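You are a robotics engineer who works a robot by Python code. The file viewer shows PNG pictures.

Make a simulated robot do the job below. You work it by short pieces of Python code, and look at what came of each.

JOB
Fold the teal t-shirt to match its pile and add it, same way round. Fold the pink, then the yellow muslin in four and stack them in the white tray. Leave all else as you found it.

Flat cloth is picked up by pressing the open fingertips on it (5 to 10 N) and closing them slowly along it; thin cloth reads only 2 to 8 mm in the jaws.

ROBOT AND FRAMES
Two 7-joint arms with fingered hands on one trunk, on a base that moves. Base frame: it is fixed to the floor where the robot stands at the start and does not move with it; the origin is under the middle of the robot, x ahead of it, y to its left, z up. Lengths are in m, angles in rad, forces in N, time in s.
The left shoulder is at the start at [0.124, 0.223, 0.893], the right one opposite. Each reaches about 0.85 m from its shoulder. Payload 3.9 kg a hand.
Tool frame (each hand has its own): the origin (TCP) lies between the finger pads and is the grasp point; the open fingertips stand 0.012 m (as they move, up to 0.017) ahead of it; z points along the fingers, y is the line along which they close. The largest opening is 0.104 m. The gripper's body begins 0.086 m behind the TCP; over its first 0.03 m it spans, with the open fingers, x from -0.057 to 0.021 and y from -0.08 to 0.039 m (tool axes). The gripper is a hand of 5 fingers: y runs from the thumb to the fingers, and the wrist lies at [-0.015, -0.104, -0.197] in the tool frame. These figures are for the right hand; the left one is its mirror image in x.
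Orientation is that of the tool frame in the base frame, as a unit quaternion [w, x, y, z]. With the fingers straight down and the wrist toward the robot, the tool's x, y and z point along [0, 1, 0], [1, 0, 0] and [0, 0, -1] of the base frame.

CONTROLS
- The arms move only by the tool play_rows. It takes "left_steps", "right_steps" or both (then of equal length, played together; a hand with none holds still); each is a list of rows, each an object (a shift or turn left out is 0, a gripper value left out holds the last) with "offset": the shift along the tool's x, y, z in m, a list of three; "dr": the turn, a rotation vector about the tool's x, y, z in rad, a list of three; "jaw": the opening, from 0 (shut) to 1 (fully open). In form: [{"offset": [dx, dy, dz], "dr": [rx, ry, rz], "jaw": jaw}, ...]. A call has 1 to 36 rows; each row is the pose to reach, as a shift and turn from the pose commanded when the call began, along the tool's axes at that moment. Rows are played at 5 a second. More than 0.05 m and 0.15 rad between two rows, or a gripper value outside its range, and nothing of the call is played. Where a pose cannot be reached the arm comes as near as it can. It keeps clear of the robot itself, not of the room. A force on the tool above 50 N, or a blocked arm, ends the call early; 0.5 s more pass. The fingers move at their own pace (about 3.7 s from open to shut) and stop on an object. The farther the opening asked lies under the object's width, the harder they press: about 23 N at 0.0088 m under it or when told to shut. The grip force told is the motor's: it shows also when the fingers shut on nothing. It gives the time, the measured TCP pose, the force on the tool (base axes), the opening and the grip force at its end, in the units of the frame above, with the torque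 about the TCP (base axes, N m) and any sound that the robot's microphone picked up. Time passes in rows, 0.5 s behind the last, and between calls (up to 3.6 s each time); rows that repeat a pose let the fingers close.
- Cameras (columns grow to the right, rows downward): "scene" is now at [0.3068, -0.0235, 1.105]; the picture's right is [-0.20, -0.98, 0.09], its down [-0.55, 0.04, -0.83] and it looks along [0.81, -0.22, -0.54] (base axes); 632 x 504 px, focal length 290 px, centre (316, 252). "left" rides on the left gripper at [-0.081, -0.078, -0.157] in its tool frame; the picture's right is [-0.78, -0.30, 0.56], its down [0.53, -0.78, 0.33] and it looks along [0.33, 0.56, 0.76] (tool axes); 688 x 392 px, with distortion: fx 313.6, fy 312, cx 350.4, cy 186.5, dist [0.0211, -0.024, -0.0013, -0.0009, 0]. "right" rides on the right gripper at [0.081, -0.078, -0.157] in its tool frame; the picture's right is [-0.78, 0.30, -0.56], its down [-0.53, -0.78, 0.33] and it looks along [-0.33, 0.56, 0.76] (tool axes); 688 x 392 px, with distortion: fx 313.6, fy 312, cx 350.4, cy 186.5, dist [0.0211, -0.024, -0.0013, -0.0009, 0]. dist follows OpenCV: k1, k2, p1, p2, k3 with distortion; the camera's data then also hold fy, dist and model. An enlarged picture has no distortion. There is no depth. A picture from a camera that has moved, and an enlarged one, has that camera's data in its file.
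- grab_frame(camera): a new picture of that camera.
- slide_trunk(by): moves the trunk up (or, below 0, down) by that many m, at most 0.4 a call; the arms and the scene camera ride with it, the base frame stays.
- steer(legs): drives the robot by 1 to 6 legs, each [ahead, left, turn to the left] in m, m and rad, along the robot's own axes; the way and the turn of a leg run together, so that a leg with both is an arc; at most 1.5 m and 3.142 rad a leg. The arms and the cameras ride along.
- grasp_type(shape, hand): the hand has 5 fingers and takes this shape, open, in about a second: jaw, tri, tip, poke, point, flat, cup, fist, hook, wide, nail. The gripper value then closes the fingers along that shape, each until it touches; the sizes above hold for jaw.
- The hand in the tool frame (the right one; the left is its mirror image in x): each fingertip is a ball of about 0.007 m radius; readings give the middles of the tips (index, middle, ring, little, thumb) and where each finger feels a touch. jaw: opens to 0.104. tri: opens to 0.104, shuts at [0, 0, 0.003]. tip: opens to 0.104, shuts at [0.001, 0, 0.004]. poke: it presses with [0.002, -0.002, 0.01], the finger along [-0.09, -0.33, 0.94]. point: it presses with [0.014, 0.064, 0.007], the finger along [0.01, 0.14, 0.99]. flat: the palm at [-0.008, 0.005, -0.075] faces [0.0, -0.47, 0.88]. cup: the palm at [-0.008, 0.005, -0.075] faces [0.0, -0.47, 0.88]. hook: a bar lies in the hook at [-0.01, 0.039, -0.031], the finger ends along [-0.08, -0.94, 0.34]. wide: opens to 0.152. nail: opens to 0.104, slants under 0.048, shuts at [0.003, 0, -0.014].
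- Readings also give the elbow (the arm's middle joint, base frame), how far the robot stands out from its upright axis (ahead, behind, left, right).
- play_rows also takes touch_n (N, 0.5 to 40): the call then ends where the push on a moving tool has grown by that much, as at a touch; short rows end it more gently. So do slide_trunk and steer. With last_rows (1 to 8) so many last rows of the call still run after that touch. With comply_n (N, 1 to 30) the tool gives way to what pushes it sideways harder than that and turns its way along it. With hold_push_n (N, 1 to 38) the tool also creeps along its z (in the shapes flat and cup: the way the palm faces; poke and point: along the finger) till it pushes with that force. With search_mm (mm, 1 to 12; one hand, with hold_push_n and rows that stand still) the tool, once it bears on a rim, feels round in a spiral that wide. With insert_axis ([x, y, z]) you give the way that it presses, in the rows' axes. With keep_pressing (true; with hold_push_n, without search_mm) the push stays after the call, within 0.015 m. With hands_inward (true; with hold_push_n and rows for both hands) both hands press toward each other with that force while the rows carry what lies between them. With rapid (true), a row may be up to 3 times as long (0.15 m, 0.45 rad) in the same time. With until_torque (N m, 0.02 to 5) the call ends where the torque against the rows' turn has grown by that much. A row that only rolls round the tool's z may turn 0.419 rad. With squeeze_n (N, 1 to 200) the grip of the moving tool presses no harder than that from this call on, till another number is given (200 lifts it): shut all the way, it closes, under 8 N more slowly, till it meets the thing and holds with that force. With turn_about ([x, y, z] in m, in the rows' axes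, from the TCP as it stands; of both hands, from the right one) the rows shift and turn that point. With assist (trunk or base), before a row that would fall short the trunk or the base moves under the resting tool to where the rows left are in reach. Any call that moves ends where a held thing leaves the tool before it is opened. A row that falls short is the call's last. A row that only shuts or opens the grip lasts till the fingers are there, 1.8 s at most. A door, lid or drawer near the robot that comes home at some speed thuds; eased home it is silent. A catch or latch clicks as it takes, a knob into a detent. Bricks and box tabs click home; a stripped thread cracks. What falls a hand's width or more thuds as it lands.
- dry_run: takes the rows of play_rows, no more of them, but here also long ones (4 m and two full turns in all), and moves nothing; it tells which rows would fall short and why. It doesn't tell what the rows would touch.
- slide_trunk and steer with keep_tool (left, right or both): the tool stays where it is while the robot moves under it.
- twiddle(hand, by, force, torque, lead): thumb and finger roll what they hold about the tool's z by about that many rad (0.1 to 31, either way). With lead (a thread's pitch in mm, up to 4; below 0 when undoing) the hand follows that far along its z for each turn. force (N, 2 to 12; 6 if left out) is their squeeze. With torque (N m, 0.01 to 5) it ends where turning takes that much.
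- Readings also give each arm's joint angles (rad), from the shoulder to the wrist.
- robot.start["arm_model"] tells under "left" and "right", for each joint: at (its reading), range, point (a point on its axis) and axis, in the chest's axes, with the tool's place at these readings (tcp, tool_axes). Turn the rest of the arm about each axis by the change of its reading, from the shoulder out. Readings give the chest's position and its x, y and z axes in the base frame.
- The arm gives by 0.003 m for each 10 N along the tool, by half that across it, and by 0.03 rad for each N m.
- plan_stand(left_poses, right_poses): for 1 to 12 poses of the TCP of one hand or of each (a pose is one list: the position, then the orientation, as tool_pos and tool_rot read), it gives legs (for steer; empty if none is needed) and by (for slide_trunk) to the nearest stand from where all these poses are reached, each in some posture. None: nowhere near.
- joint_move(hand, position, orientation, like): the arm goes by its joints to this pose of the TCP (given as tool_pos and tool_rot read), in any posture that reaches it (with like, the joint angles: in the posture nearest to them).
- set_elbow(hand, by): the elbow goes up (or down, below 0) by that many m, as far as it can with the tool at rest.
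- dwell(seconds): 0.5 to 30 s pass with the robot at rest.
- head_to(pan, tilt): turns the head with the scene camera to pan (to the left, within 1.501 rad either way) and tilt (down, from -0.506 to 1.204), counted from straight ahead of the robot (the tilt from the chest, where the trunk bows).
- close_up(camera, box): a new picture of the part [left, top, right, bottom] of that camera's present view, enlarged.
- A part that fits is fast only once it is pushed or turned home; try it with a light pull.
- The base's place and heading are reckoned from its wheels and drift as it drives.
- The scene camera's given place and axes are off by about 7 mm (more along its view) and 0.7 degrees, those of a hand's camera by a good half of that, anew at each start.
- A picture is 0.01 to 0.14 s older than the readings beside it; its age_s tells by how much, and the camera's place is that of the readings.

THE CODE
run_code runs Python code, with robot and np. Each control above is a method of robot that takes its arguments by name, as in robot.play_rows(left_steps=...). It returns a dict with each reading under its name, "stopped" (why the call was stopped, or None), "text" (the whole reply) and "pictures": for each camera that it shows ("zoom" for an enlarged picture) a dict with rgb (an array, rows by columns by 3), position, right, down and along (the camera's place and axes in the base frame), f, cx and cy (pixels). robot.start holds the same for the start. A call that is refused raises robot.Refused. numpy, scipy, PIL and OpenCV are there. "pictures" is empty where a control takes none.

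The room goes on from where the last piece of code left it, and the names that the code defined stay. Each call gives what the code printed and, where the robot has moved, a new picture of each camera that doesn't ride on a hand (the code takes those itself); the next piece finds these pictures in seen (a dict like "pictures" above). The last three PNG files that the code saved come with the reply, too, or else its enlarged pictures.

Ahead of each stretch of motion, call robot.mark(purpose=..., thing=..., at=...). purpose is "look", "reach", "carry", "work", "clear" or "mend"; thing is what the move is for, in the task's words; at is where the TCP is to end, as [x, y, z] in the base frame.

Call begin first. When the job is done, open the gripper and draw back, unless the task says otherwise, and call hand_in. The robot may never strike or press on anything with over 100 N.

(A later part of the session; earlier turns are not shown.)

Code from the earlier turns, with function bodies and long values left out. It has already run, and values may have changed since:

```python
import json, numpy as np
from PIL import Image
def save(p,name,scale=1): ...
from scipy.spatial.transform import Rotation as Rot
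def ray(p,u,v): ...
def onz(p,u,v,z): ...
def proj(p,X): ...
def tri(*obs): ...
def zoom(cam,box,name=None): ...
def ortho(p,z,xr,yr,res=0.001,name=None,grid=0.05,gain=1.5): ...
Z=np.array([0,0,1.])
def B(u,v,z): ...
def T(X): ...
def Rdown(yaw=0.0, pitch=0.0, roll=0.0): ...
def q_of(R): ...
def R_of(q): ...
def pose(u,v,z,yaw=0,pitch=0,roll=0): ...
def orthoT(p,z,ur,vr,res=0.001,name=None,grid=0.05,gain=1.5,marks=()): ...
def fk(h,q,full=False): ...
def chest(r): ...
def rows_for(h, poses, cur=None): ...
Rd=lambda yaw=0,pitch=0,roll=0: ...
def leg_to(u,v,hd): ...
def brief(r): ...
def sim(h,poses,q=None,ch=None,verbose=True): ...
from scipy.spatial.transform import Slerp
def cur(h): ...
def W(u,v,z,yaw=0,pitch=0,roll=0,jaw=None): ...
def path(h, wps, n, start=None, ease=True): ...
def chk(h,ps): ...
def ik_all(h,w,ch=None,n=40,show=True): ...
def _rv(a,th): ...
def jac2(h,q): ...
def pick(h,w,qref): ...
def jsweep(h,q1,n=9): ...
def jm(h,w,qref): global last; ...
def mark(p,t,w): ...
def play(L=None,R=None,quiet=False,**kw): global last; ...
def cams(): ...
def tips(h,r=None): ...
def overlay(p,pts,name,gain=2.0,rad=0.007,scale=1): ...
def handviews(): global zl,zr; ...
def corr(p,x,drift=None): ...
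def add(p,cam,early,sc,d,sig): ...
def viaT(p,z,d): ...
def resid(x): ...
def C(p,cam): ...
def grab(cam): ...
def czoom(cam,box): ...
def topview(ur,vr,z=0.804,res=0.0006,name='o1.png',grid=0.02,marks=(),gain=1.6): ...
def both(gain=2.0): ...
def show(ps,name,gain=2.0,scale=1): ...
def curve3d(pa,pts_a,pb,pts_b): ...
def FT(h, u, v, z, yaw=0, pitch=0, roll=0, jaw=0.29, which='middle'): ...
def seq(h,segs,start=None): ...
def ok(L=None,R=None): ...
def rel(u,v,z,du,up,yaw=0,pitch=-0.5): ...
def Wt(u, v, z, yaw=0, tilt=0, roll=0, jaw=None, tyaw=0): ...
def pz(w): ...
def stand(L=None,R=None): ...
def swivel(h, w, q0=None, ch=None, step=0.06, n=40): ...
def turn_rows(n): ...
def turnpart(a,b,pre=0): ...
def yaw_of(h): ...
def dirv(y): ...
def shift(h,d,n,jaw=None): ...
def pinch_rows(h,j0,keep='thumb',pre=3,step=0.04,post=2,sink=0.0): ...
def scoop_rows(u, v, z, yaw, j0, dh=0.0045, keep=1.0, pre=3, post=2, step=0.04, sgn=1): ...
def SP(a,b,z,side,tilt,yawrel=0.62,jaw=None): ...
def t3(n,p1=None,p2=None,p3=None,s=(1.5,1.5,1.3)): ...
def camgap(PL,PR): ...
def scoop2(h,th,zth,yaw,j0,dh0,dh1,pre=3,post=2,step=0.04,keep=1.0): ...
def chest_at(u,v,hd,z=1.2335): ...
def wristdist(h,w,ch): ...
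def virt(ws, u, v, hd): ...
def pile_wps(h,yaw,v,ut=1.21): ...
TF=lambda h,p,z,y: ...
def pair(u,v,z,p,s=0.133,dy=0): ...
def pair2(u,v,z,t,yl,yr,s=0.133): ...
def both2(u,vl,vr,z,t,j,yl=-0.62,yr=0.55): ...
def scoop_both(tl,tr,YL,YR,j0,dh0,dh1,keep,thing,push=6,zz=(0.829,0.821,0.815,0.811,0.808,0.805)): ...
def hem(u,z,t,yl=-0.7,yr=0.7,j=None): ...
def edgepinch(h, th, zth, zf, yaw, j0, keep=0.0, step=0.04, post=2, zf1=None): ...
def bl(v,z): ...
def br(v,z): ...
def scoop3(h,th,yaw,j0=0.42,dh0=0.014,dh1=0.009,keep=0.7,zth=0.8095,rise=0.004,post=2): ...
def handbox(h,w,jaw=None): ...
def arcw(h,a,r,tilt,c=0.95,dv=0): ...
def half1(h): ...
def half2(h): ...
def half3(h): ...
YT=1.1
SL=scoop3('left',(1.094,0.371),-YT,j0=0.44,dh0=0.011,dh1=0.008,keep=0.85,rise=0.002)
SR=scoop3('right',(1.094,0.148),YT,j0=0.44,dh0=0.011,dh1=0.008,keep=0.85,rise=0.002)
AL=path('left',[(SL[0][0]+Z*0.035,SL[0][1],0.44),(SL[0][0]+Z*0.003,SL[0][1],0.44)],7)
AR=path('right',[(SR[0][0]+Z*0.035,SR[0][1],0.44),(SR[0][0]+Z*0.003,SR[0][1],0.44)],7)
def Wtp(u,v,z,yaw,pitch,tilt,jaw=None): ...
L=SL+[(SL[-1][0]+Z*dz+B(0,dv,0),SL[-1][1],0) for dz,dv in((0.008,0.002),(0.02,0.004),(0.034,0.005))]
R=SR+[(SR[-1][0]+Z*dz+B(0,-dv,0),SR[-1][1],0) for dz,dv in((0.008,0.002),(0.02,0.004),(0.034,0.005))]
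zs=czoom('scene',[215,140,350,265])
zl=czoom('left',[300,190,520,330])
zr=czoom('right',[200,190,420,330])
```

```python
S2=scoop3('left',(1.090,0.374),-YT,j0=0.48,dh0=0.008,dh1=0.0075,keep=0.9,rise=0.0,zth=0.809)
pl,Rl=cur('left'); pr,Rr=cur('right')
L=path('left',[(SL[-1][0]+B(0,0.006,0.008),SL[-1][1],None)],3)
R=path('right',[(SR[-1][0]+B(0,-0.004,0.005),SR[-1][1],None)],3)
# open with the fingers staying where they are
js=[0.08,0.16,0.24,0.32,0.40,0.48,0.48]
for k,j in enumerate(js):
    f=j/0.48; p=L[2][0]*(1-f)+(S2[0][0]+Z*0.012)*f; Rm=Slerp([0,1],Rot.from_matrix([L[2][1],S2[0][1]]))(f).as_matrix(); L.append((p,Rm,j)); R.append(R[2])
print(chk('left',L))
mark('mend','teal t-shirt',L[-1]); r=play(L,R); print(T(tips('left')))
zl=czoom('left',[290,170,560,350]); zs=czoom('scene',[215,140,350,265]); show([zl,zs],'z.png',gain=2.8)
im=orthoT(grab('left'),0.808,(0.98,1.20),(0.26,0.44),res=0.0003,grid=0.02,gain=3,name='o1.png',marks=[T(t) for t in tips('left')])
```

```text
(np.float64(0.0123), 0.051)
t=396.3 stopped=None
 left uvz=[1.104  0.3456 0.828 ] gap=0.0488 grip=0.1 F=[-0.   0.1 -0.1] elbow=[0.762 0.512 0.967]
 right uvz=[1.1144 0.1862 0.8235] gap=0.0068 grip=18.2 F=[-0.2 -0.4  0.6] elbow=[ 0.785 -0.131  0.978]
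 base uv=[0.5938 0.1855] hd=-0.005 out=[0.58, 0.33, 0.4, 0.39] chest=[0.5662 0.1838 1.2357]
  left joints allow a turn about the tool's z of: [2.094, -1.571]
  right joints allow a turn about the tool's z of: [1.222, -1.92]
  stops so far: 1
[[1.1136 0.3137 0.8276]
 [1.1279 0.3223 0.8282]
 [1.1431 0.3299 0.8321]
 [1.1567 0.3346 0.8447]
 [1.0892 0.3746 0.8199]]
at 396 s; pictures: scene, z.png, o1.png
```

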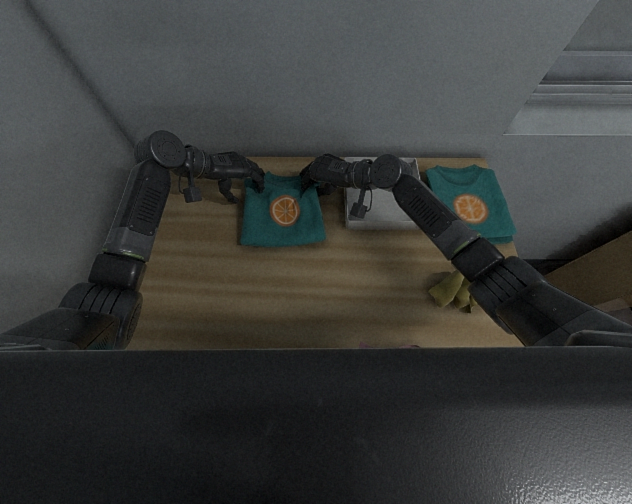

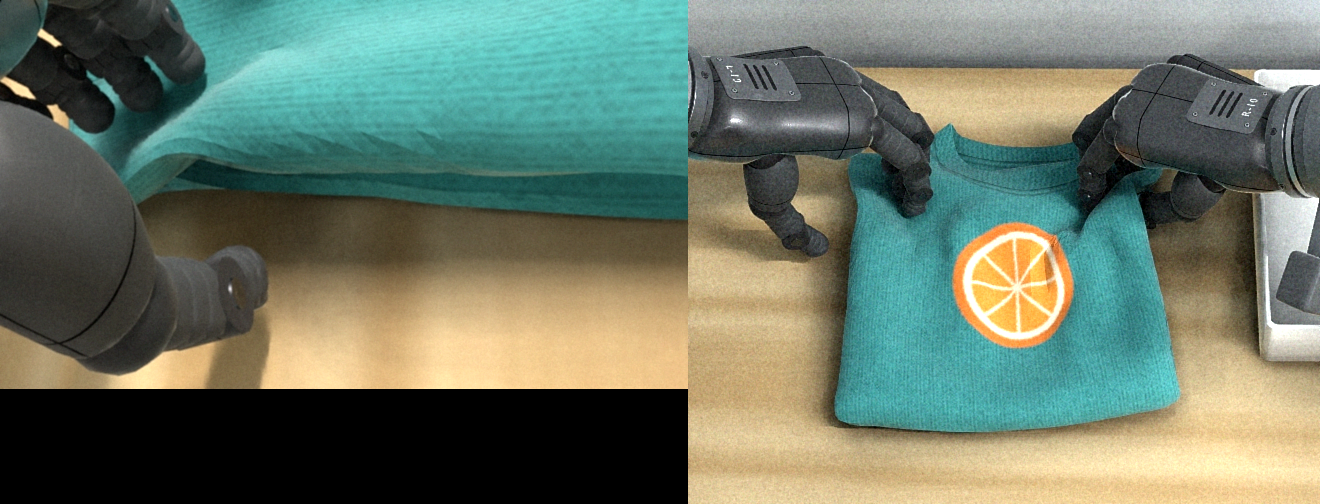

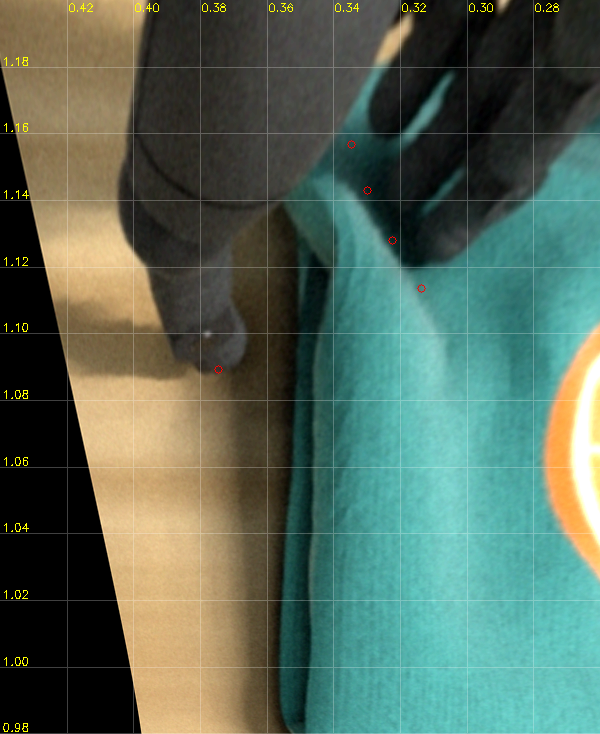

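```python
S2=scoop3('left',(1.088,0.362),-YT,j0=0.48,dh0=0.009,dh1=0.008,keep=0.95,rise=0.0015,zth=0.8088)
L=[(S2[0][0]+Z*0.016+B(0,0.006,0),S2[0][1],0.48),(S2[0][0]+Z*0.012,S2[0][1],0.48),(S2[0][0]+Z*0.004,S2[0][1],0.48)]+S2
mark('mend','teal t-shirt',L[-1]); r=play(L,None)
pl,Rl=cur('left'); pr,Rr=cur('right')
L=[(S2[-1][0]+Z*dz+B(0,dv,0),S2[-1][1],0) for dz,dv in((0.008,0.002),(0.02,0.004),(0.034,0.006),(0.046,0.007))]
R=[(pr+Z*dz+B(0,-dv,0),Rr,0) for dz,dv in((0.003,0.0),(0.014,0.001),(0.028,0.002),(0.040,0.002))]
r=play(L,R)
zs=czoom('scene',[215,140,350,265]); show([zs],'s.png',gain=2.4,scale=1.3)
zl=czoom('left',[290,170,620,370]); zr=czoom('right',[80,170,410,370]); show([zl,zr],'z.png',gain=3.0)
```

```text
t=400.1 stopped=None
 left uvz=[1.1121 0.3135 0.8176] gap=0.0086 grip=18.2 F=[-0.4  0.9  1.2] elbow=[0.741 0.489 0.949]
 right uvz=[1.1145 0.1861 0.8234] gap=0.0068 grip=18.0 F=[-0.1 -0.2  0.5] elbow=[ 0.785 -0.131  0.979]
 base uv=[0.5938 0.1855] hd=-0.005 out=[0.58, 0.33, 0.37, 0.39] chest=[0.566  0.1838 1.2357]
  left_mean force: [-0.22, 0.91, 0.95]
  right_mean force: [-0.07, -0.14, 0.43]
  left joints allow a turn about the tool's z of: [2.094, -1.222]
  stops so far: 1
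t=401.4 stopped=None
 left uvz=[1.1124 0.3219 0.8621] gap=0.0080 grip=17.6 F=[-0.4 -0.1 -0.2] elbow=[0.744 0.504 0.955]
 right uvz=[1.1147 0.1841 0.8628] gap=0.0068 grip=17.2 F=[-0.   0.2 -0.4] elbow=[ 0.791 -0.143  0.988]
 base uv=[0.5938 0.1855] hd=-0.005 out=[0.58, 0.33, 0.38, 0.4] chest=[0.5661 0.1838 1.2357]
  left joints allow a turn about the tool's z of: [2.269, -1.396]
  right joints allow a turn about the tool's z of: [1.396, -2.443]
  stops so far: 1
at 402 s; pictures: scene, s.png, z.png
```

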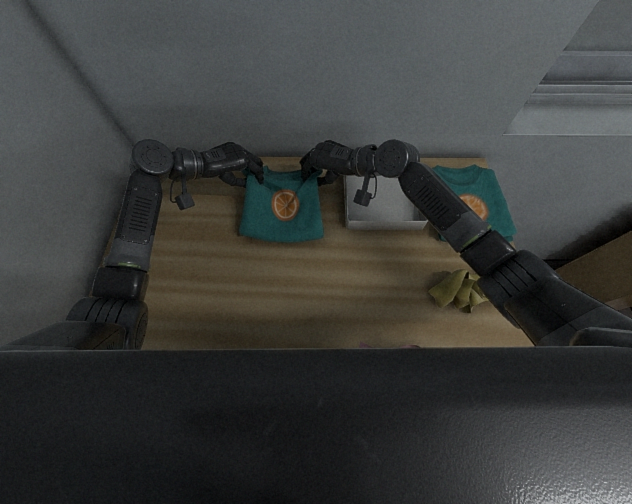

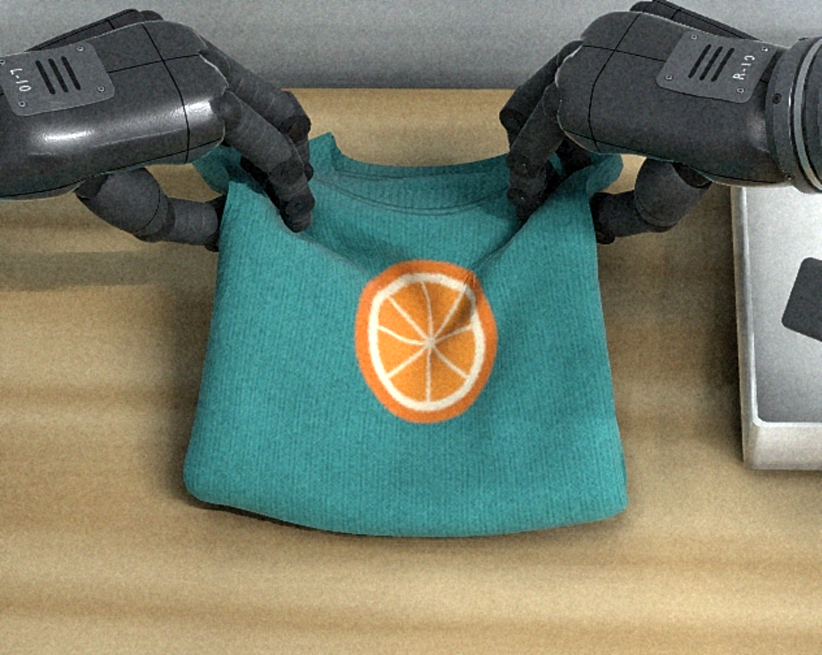

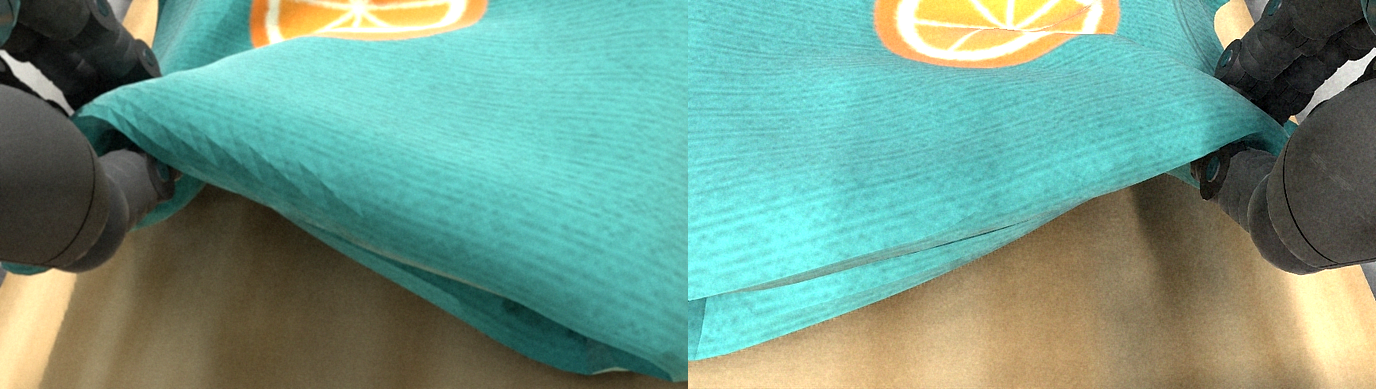

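```python
def lift(h):
    s=1 if h=='left' else -1; v=0.323 if h=='left' else 0.183; du=-0.002 if h=='left' else 0
    return path(h,[Wtp(1.095+du,v,0.93,-s*YT,0.38,0.2),Wtp(1.045+du,v,1.0,-s*YT,0.33,0.4),Wtp(1.025+du,v-0.02,1.04,-s*YT,0.3,0.45),Wtp(1.025+du,v-0.15,1.045,-s*YT,0.3,0.45)],16)
L=lift('left'); R=lift('right')
print(chk('left',L),chk('right',R),camgap(L,R).min(1)); o=sim('left',L); print([round(float(x[1][1]),3) for x in o]); o=sim('right',R); print(ok(L,R))
```

```text
(np.float64(0.0335), 0.063) (np.float64(0.0334), 0.063) [0.295 0.138]
left maxerr 0.0002 elbow max v 0.539 min z 0.937 wrist max v 0.485 end elbow [0.739 0.444 0.938] q [ 0.37  0.14 -0.41  2.21  0.62 -1.28 -0.56]
[0.506, 0.509, 0.512, 0.517, 0.522, 0.528, 0.535, 0.539, 0.536, 0.528, 0.514, 0.499, 0.483, 0.468, 0.456, 0.444]
right maxerr 0.0002 elbow max v -0.146 min z 0.989 wrist max v 0.031 end elbow [ 0.689 -0.309  1.071] q [ 0.4   0.99 -0.43  2.21  1.28 -0.71 -0.56]
True
at 402 s; pictures: scene
```

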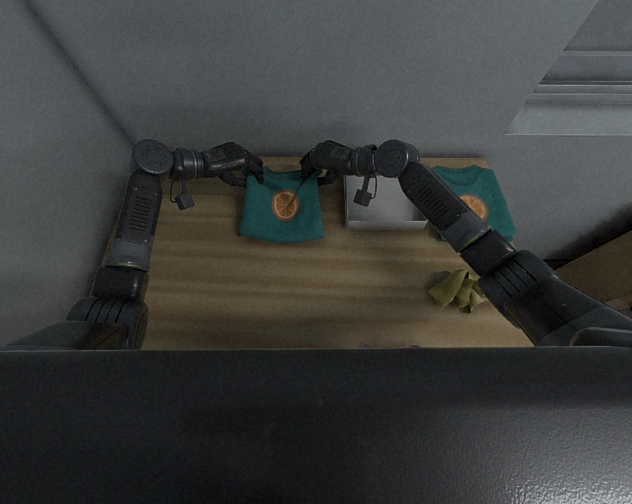

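```python
def lift(h):
    s=1 if h=='left' else -1; v=0.323 if h=='left' else 0.183; du=-0.002 if h=='left' else 0
    return path(h,[Wtp(1.095+du,v,0.93,-s*YT,0.38,0.2),Wtp(1.05+du,v,0.995,-s*YT,0.33,0.4),Wtp(1.025+du,v-0.02,1.04,-s*YT,0.3,0.45)],12)
L=lift('left'); R=lift('right')
mark('carry','teal t-shirt',R[-1]); r=play(L,R)
zs=czoom('scene',[180,100,400,280]); show([zs],'s.png',gain=2.4,scale=1.3)
both(2.5)
```

```text
t=405.2 stopped=None
 left uvz=[1.0243 0.3032 1.0398] gap=0.0080 grip=17.7 F=[-0.3 -0.5 -0.3] elbow=[0.7   0.532 0.947]
 right uvz=[1.0246 0.1636 1.0404] gap=0.0050 grip=18.2 F=[ 0.3  0.9 -0.5] elbow=[ 0.763 -0.2    0.998]
 base uv=[0.5938 0.1855] hd=-0.005 out=[0.47, 0.34, 0.42, 0.46] chest=[0.5654 0.1835 1.2351]
  left joints allow a turn about the tool's z of: [4.363, -0.873]
  right joints allow a turn about the tool's z of: [1.222, -4.887]
  stops so far: 1
at 406 s; pictures: scene, s.png, b.png
```

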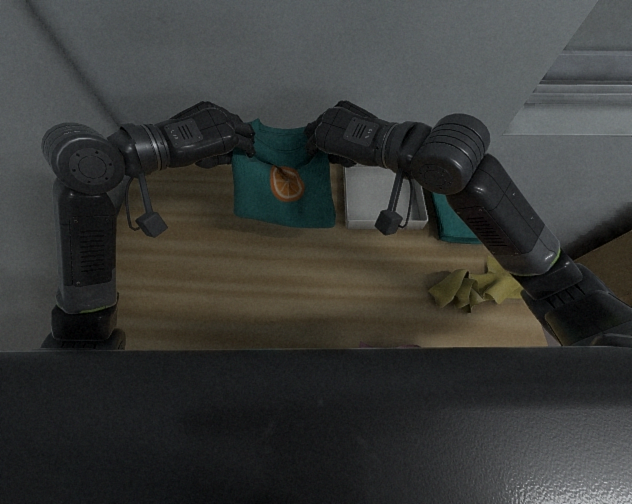

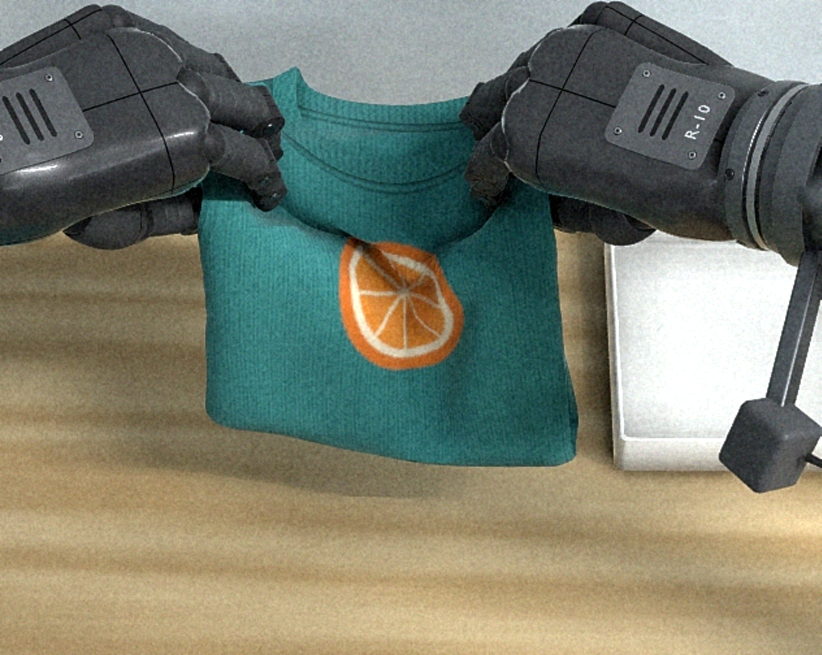

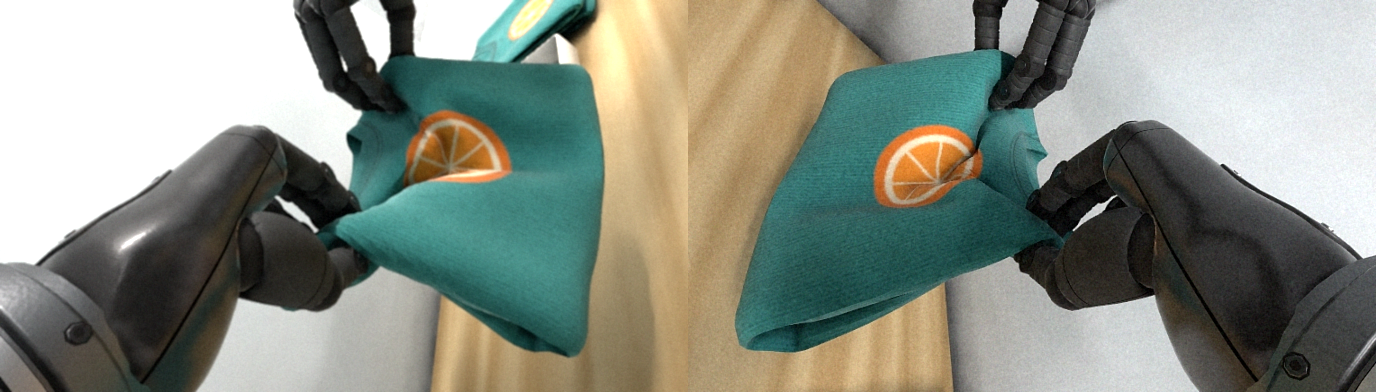

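```python
pl=grab('left'); pr=grab('right')
for n,a,b in [('L bottom',(578,350),(840-688,75)),('R bottom',(588,68),(740-688,343)),('print',(452,165),(925-688,178)),('L neck',(352,210),(1030-688,110))]:
    X,e=tri((pl,*a),(pr,*b)); print(n,T(X),e)
def carry(h,dv,n=8):
    p,R=cur(h); return path(h,[(p+B(0,dv,0),R,None)],n)
L=carry('left',-0.14); R=carry('right',-0.14)
o=sim('left',L); o=sim('right',R); print(ok(L,R))
```

```text
L bottom [0.9643 0.3346 0.9397] [0.0013, 0.0013]
R bottom [0.9425 0.139  0.927 ] [0.0013, 0.0013]
print [1.0026 0.229  0.9868] [0.005, 0.005]
L neck [1.0365 0.279  1.0513] [0.0083, 0.0083]
left maxerr 0.0003 elbow max v 0.526 min z 0.936 wrist max v 0.441 end elbow [0.737 0.434 0.936] q [ 0.37  0.11 -0.42  2.19  0.59 -1.27 -0.57]
right maxerr 0.0003 elbow max v -0.209 min z 1.002 wrist max v 0.007 end elbow [ 0.682 -0.313  1.074] q [ 0.37  1.01 -0.41  2.2   1.31 -0.69 -0.6 ]
True
at 406 s; pictures: scene
```

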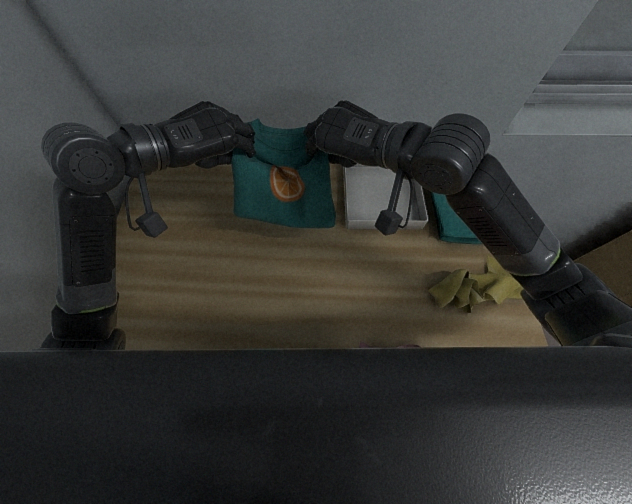

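```python
robot.mark(purpose='carry',thing='teal t-shirt',at=[float(a) for a in B(1.12,-0.27,0.87)])
r=robot.steer(legs=[leg_to(0.602,0.180,-0.18)]); last=r; brief(r)
def car(h):
    s=1 if h=='left' else -1; v=-0.125 if h=='left' else -0.265; y=-YT if h=='left' else 1.0
    return path(h,[Wtp(1.035,v+0.12,1.035,y,0.3,0.45),Wtp(1.045,v,1.0,y,0.3,0.4)],15)
L=car('left'); R=car('right')
print(chk('left',L),chk('right',R),camgap(L,R)); o=sim('left',L); print([round(float(x[3][1]),2) for x in o]); o=sim('right',R); print(ok(L,R))
```

```text
t=407.0 stopped=None
 left uvz=[1.0457 0.221  1.0402] gap=0.0080 grip=18.3 F=[-0.2 -0.1 -0.4] elbow=[0.767 0.502 0.947]
 right uvz=[1.0217 0.0839 1.04  ] gap=0.0050 grip=17.9 F=[-0.   0.6 -0.3] elbow=[ 0.702 -0.23   0.998]
 base uv=[0.6009 0.1767] hd=-0.185 out=[0.47, 0.34, 0.42, 0.46] chest=[0.5727 0.1833 1.2351]
  stops so far: 1
(np.float64(0.0345), 0.027) (np.float64(0.0349), 0.015) [[0.292 0.291 0.29  0.288 0.286 0.285 0.283 0.281 0.28  0.28  0.28  0.281 0.281 0.281 0.281]
 [0.139 0.139 0.138 0.138 0.138 0.138 0.138 0.139 0.139 0.139 0.14  0.14  0.14  0.14  0.14 ]]
left maxerr 0.0003 elbow max v 0.494 min z 0.933 wrist max v 0.374 end elbow [0.793 0.251 0.977] q [ 0.53 -0.33 -0.73  1.54  0.   -0.98 -0.25]
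[0.37, 0.34, 0.3, 0.25, 0.18, 0.1, 0.02, -0.07, -0.14, -0.2, -0.24, -0.27, -0.29, -0.31, -0.33]
right maxerr 0.0000 elbow max v -0.239 min z 1.004 wrist max v -0.053 end elbow [ 0.626 -0.326  1.081] q [ 0.51  0.98 -0.28  1.35  2.07 -1.15 -1.56]
True
at 407 s; pictures: scene
```

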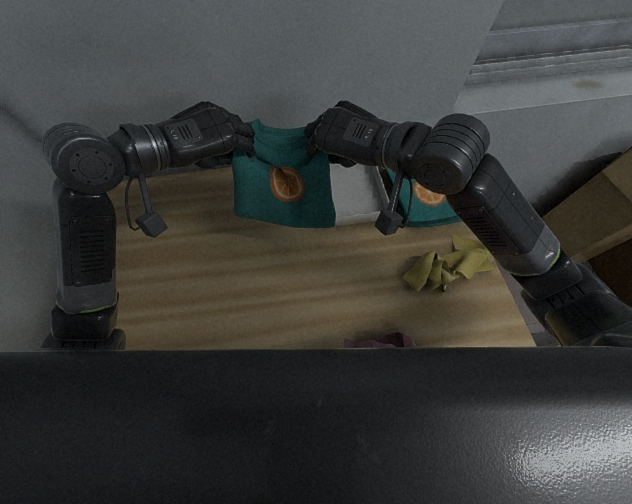

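```python
r=robot.set_elbow(hand='left',by=0.028); last=r; print(T(r['left_elbow']))
def car(h):
    s=1 if h=='left' else -1; v=-0.125 if h=='left' else -0.265; y=-YT if h=='left' else 1.0
    return path(h,[Wtp(1.04,v+0.12,1.035,y,0.3,0.45),Wtp(1.055,v,1.005,y,0.3,0.4)],15)
L=car('left'); R=car('right'); o=sim('left',L)
if ok(L,R):
    mark('carry','teal t-shirt',R[-1]); r=play(L,R)
zz=topview((0.88,1.26),(-0.36,0.04),z=0.8375,res=0.0005,gain=2.0)
both(2.5)
```

```text
[0.7739 0.545  0.971 ]
left maxerr 0.0003 elbow max v 0.535 min z 0.944 wrist max v 0.374 end elbow [0.814 0.259 0.986] q [ 0.6  -0.29 -0.77  1.52  0.04 -0.98 -0.19]
t=412.6 stopped=None
 left uvz=[ 1.0557 -0.1257  1.0046] gap=0.0080 grip=17.9 F=[ 0.  -0.4 -0.3] elbow=[0.897 0.31  1.034]
 right uvz=[ 1.0546 -0.266   1.0043] gap=0.0050 grip=17.8 F=[-0.   1.  -0.2] elbow=[ 0.637 -0.325  1.078]
 base uv=[0.6009 0.1766] hd=-0.185 out=[0.57, 0.33, 0.28, 0.58] chest=[0.5738 0.1792 1.2352]
  left joints allow a turn about the tool's z of: [1.92, -0.524]
  right joints allow a turn about the tool's z of: [0.873, -1.92]
  stops so far: 1
at 413 s; pictures: scene, o1.png, b.png
```

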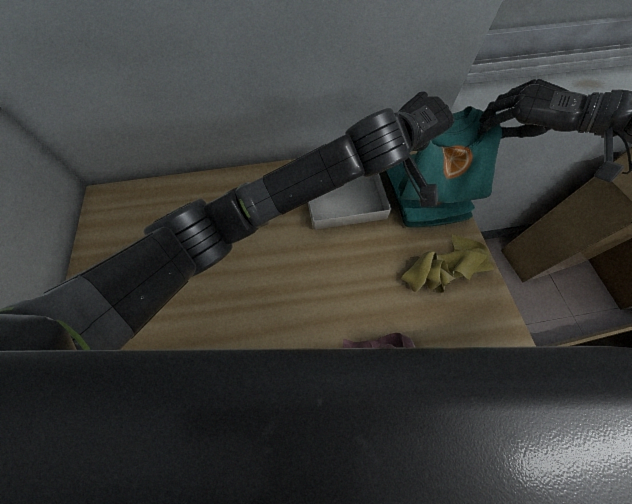

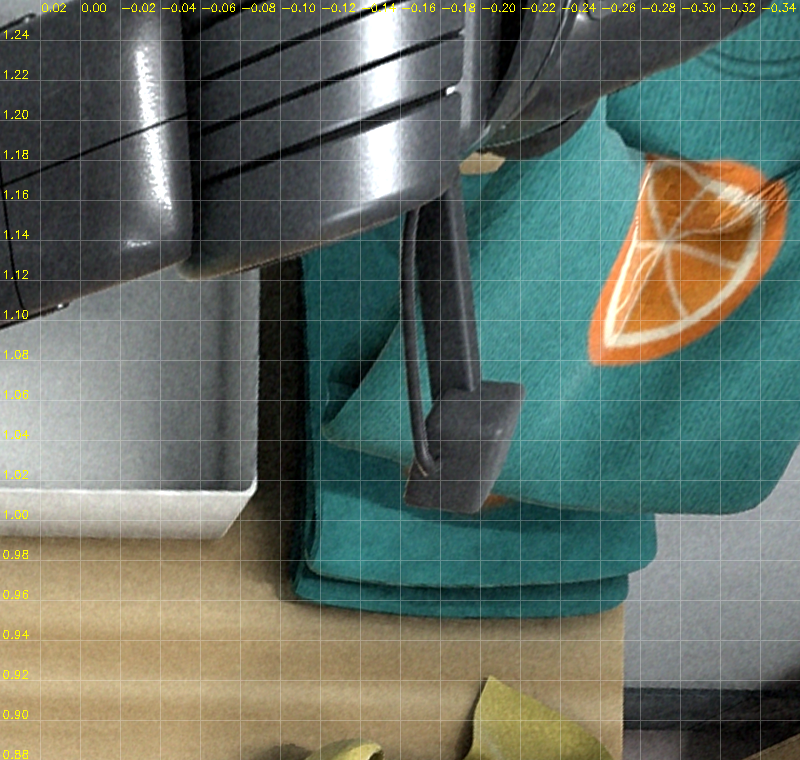

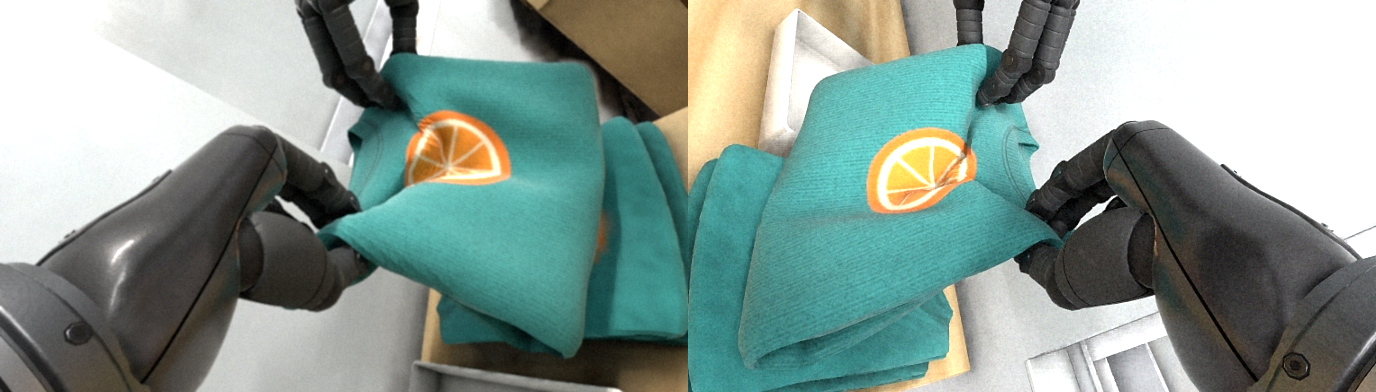

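```python
pl=grab('left'); pr=grab('right')
for n,a,b in [('L bottom',(574,352),(824-688,80)),('R bottom',(588,68),(745-688,362))]:
    X,e=tri((pl,*a),(pr,*b)); print(n,T(X),e)
a=orthoT(pl,0.8375,(0.92,1.22),(-0.33,-0.06),res=0.0005,grid=0.02,gain=2.4); b=orthoT(pr,0.8375,(0.92,1.22),(-0.33,-0.06),res=0.0005,grid=0.02,gain=2.4)
Image.fromarray(np.hstack([a,b])).save('o1.png')
```

```text
L bottom [ 0.9959 -0.0932  0.9058] [0.0001, 0.0001]
R bottom [ 0.9679 -0.2871  0.8959] [0.0019, 0.0019]
at 413 s; pictures: o1.png
```

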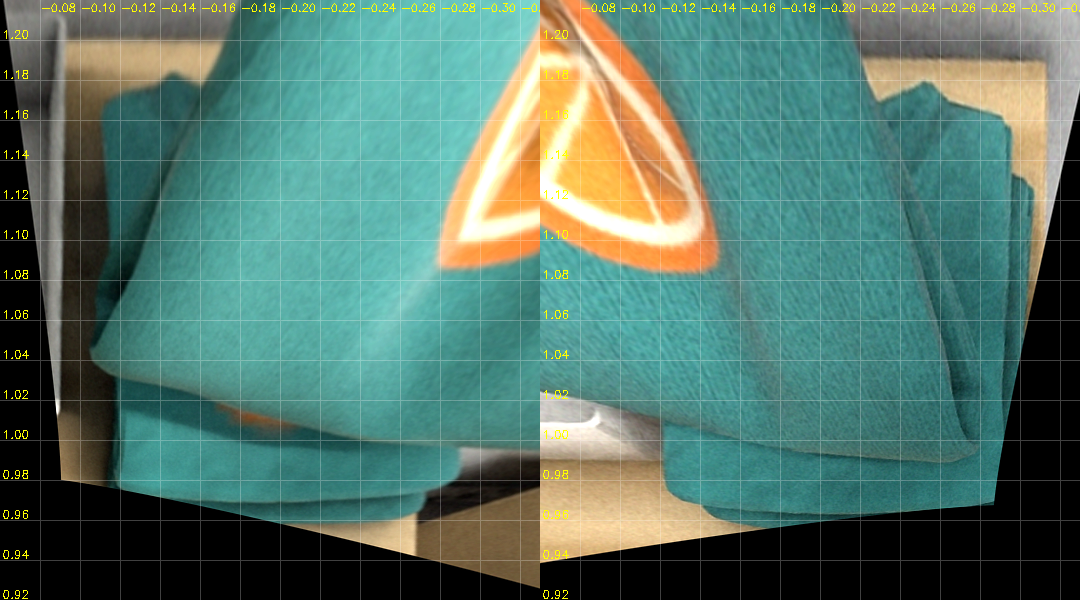

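```python
def lay(h):
    v=-0.140 if h=='left' else -0.279; y=-YT if h=='left' else 1.02; du=-0.02 if h=='left' else 0
    return path(h,[Wtp(1.05+du,v,0.962,y,0.3,0.4),Wtp(1.084+du,v,0.93,y,0.3,0.3),Wtp(1.108+du,v,0.895,y,0.3,0.18)],10)
L=lay('left'); R=lay('right'); o=sim('left',L); o=sim('right',R)
if ok(L,R):
    mark('carry','teal t-shirt',R[-1]); r=play(L,R)
pl=grab('left'); pr=grab('right')
a=orthoT(pl,0.85,(0.92,1.22),(-0.33,-0.06),res=0.0005,grid=0.02,gain=2.4); b=orthoT(pr,0.85,(0.92,1.22),(-0.33,-0.06),res=0.0005,grid=0.02,gain=2.4)
Image.fromarray(np.hstack([a,b])).save('o1.png'); show([pl,pr],'b.png',gain=2.5)
zs=czoom('scene',[370,110,530,260]); show([zs],'s.png',gain=2.4,scale=1.3)
```

```text
left maxerr 0.0003 elbow max v 0.305 min z 1.013 wrist max v 0.019 end elbow [0.89  0.289 1.036] q [ 0.89 -0.13 -1.15  1.11  0.39 -0.64  0.22]
right maxerr 0.0002 elbow max v -0.276 min z 1.064 wrist max v -0.410 end elbow [ 0.749 -0.276  1.082] q [ 0.9   0.66 -0.5   0.63  1.85 -1.36 -1.74]
t=416.1 stopped=None
 left uvz=[ 1.0878 -0.1396  0.8958] gap=0.0080 grip=18.2 F=[-0.1 -0.1  0.2] elbow=[0.931 0.302 1.088]
 right uvz=[ 1.1089 -0.2778  0.8955] gap=0.0050 grip=18.2 F=[-0.2  0.3 -0.2] elbow=[ 0.746 -0.275  1.081]
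 base uv=[0.6009 0.1767] hd=-0.185 out=[0.63, 0.33, 0.28, 0.58] chest=[0.5748 0.1794 1.2353]
  left joints allow a turn about the tool's z of: [0.175, -0.873]
  right joints allow a turn about the tool's z of: [0.873, -0.175]
  stops so far: 1
at 416 s; pictures: scene, o1.png, b.png, s.png
```

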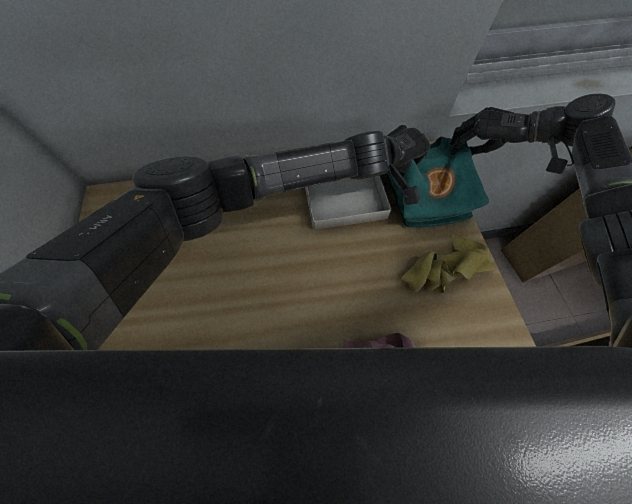

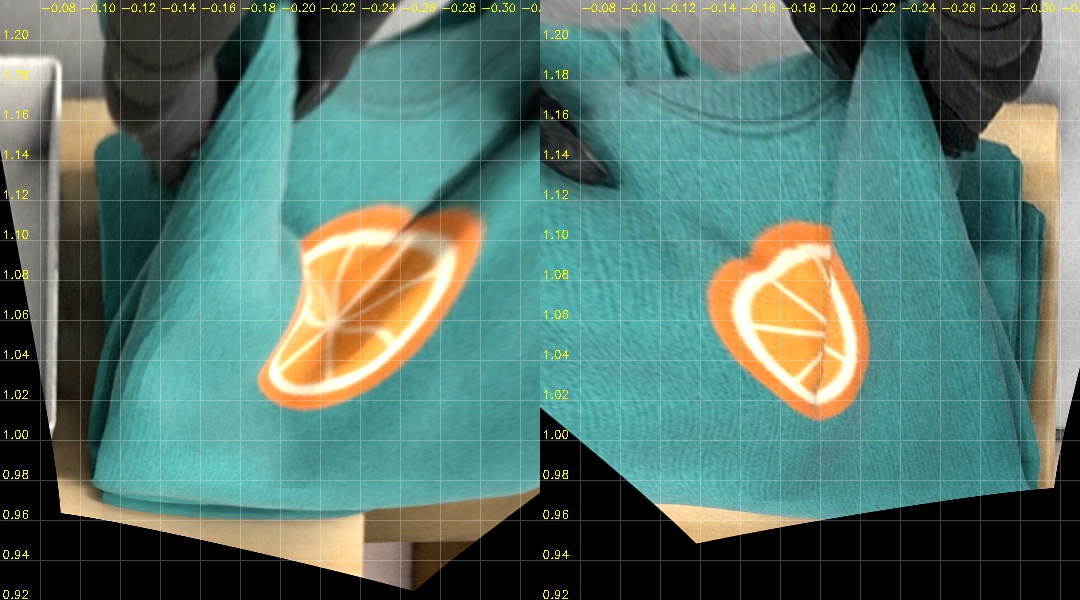

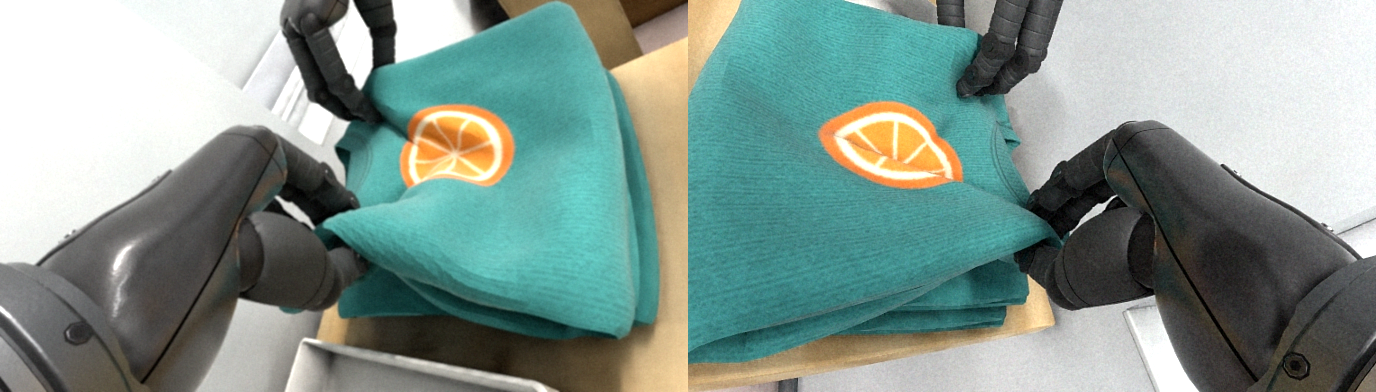

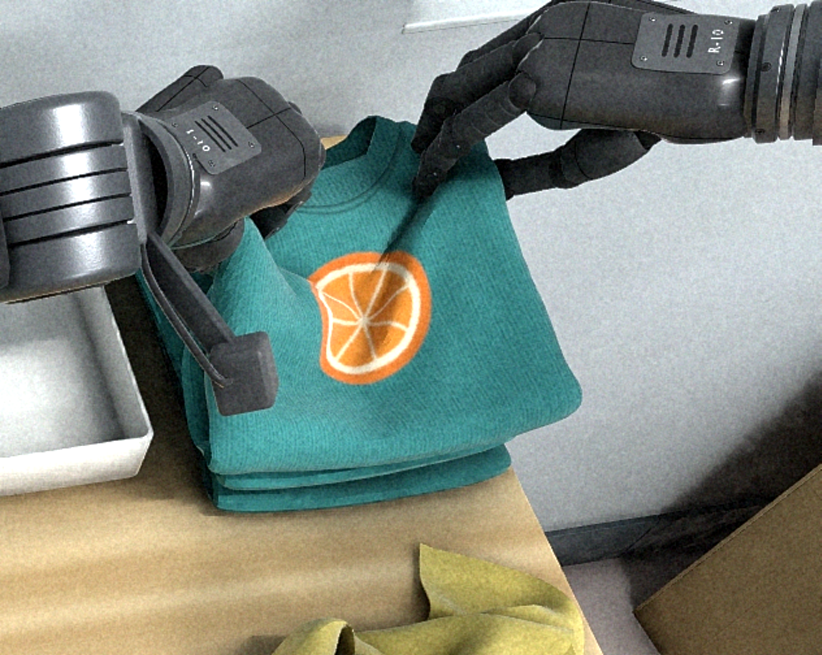

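```python
k=1/1.3
for n,a,c in [('R near',(566,5),(578,405)),('L near',(624,332),(215,468)),('print',(455,160),(364,320)),('pile low R',(612,75),(508,458))]:
    X,e=tri((pl,*a),(zs,c[0]*k,c[1]*k)); print(n,T(X),e)
X,e=tri((pl,455,160),(pr,893-688,158)); print('print',T(X),e)
```

```text
R near [ 0.9738 -0.3029  0.8634] [0.0007, 0.0007]
L near [ 0.9771 -0.1058  0.8555] [0.0003, 0.0003]
print [ 1.0617 -0.2253  0.845 ] [0.0006, 0.0006]
pile low R [ 0.9709 -0.284   0.8149] [0.0054, 0.0054]
print [ 1.0478 -0.2095  0.8593] [0.0017, 0.0017]
at 416 s; pictures: none, as the robot has not moved
```

```python
def fin(h):
    v=-0.136 if h=='left' else -0.274; y=-YT if h=='left' else 1.02; u=1.100 if h=='left' else 1.117
    a=path(h,[Wtp(u,v,0.861,y,0.25,0.08)],4); d=dirv(y)
    for j in(0.08,0.16,0.24,0.32,0.40,0.40):
        a.append(Wtp(u-d[0]*0.052*j,v-d[1]*0.052*j,0.861+0.006*j/0.4,y,0.25-0.15*j/0.4,0.08,jaw=j))
    a+=path(h,[Wtp(u-0.012,v-d[1]*0.022,0.90,y,0.1,0.1,jaw=0.42),Wtp(u-0.05,v-d[1]*0.03,0.925,y,0.1,0.12,jaw=0.42)],5,start=a[-1])
    return a
L=fin('left'); R=fin('right'); o=sim('left',L); o=sim('right',R); print(chk('left',L),camgap(L,R).min(1))
if ok(L,R):
    mark('clear','teal t-shirt',R[-1]); r=play(L,R)
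pl=grab('left'); pr=grab('right'); show([pl,pr],'b.png',gain=2.5)
zs=czoom('scene',[370,110,530,260]); show([zs],'s.png',gain=2.4,scale=1.3)
```

```text
left maxerr 0.0003 elbow max v 0.307 min z 1.091 wrist max v 0.008 end elbow [0.955 0.307 1.144] q [ 1.3  -0.03 -1.62  1.3   0.77 -0.8   0.64]
right maxerr 0.0003 elbow max v -0.247 min z 1.084 wrist max v -0.405 end elbow [ 0.708 -0.311  1.098] q [ 0.86  0.84 -0.58  0.99  1.74 -1.35 -1.42]
(np.float64(0.0203), 0.043) [0.267 0.139]
t=419.6 stopped=None
 left uvz=[ 1.0497 -0.1089  0.9241] gap=0.0432 grip=0.1 F=[-0.7  0.2  0.1] elbow=[0.956 0.309 1.143]
 right uvz=[ 1.0663 -0.2995  0.9256] gap=0.0446 grip=0.1 F=[-0.1 -0.1 -0.2] elbow=[ 0.704 -0.313  1.099]
 base uv=[0.6009 0.1767] hd=-0.185 out=[0.6, 0.34, 0.28, 0.57] chest=[0.5743 0.1791 1.234 ]
  left joints allow a turn about the tool's z of: [1.222, -1.222]
  right joints allow a turn about the tool's z of: [4.189, -0.698]
  stops so far: 1
at 420 s; pictures: scene, b.png, s.png
```

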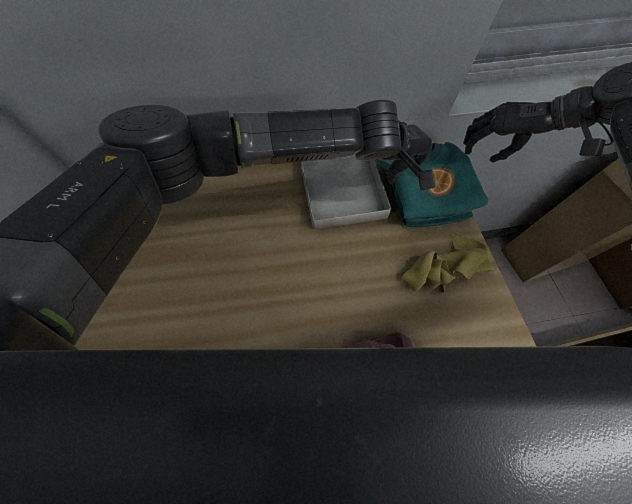

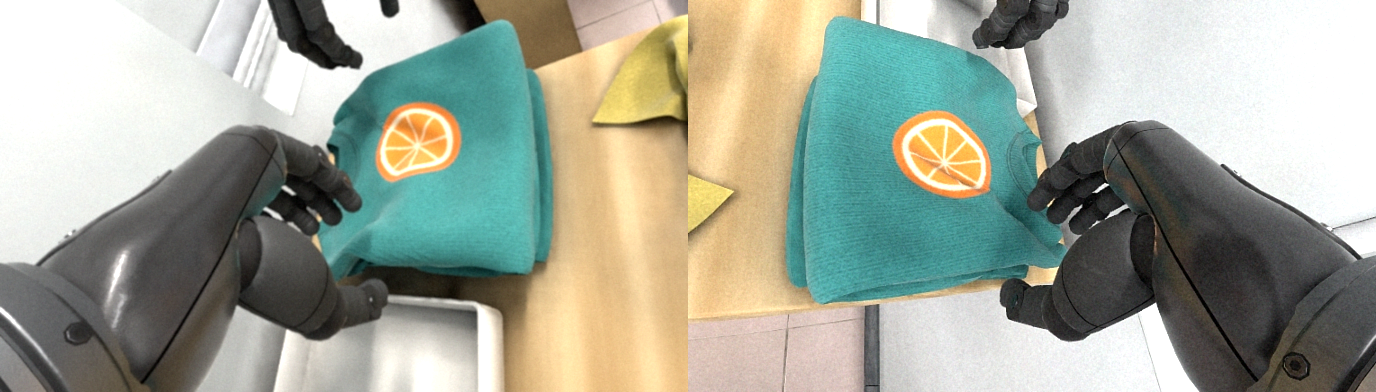

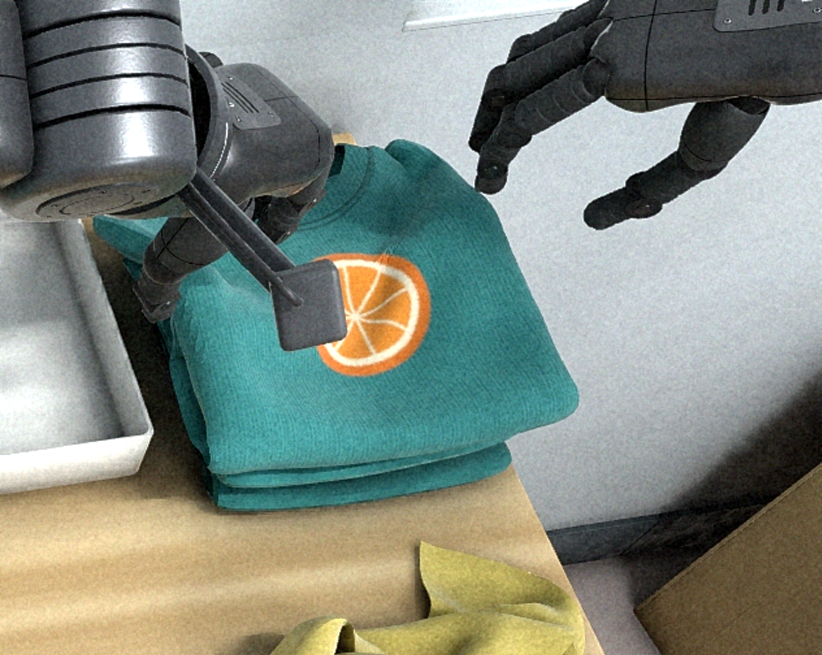

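```python
zl=czoom('left',[290,150,570,310]); zr=czoom('right',[170,130,420,310]); show([zl,zr],'z.png',gain=2.4)
a=orthoT(pl,0.858,(0.92,1.24),(-0.35,-0.05),res=0.0005,grid=0.02,gain=2.4); b=orthoT(pr,0.858,(0.92,1.24),(-0.35,-0.05),res=0.0005,grid=0.02,gain=2.4)
Image.fromarray(np.hstack([a,b])).save('o1.png')
```

```text
at 420 s; pictures: z.png, o1.png
```

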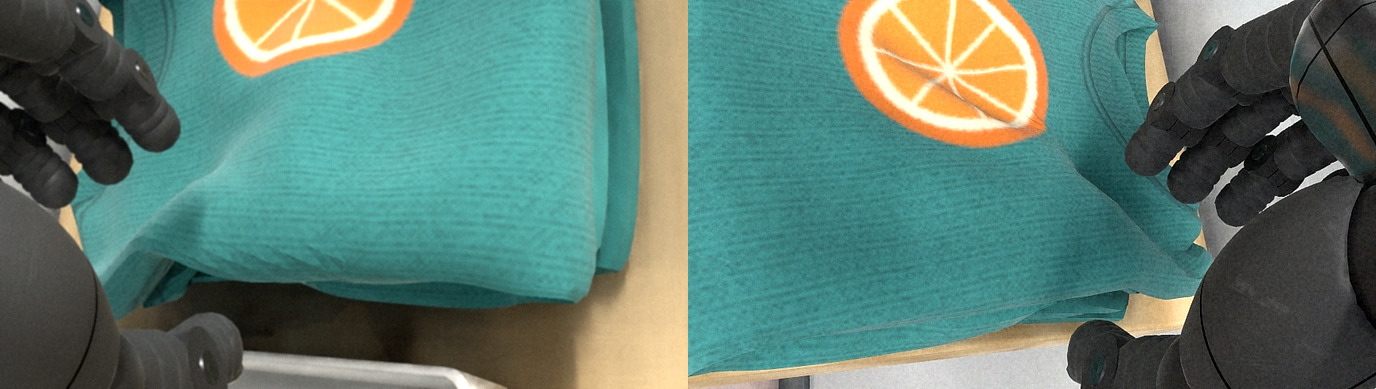

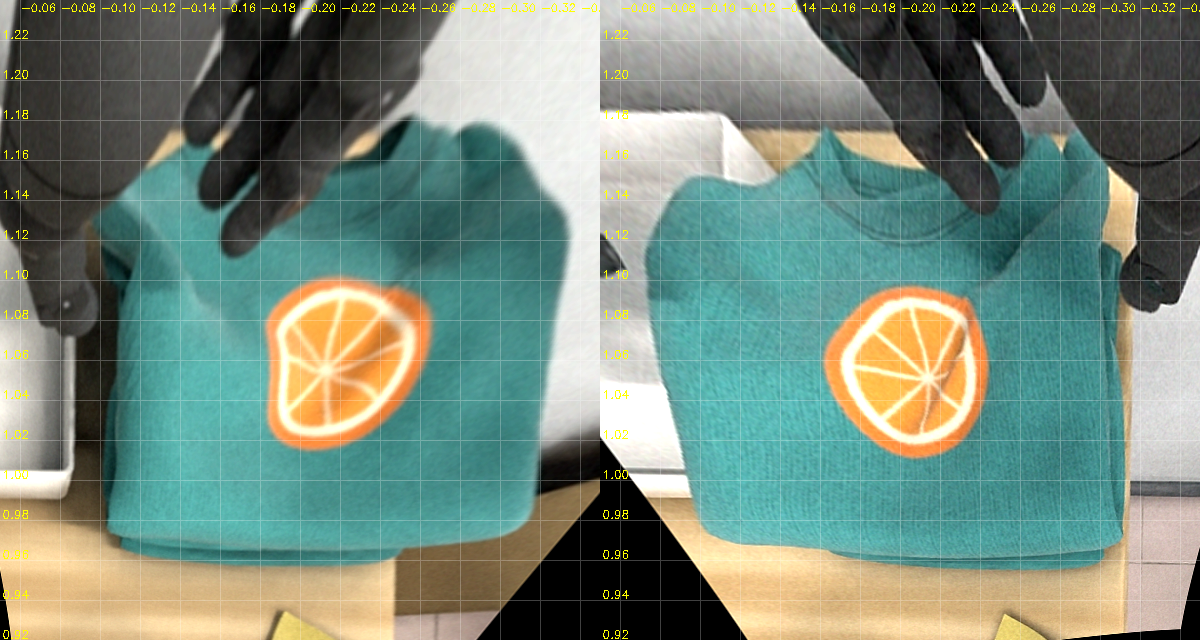

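```python
def epi(pa,a,pb,zs_):
    return [(round(z,3),T(onz(pa,*a,z))[:2].round(3).tolist(),proj(pb,onz(pa,*a,z))[0].round(0).tolist()) for z in zs_]
X,e=tri((pl,417,148),(pr,944-688,162)); print('print',T(X),e)
z1=czoom('right',[230,20,380,130]); z2=czoom('left',[310,50,440,170]); show([z2,z1],'z.png',gain=2.4)
zs=czoom('scene',[380,130,500,235]); show([zs],'s.png',gain=2.6,scale=1.5)
```

```text
print [ 1.0542 -0.2114  0.8555] [0.0016, 0.0016]
at 420 s; pictures: z.png, s.png
```

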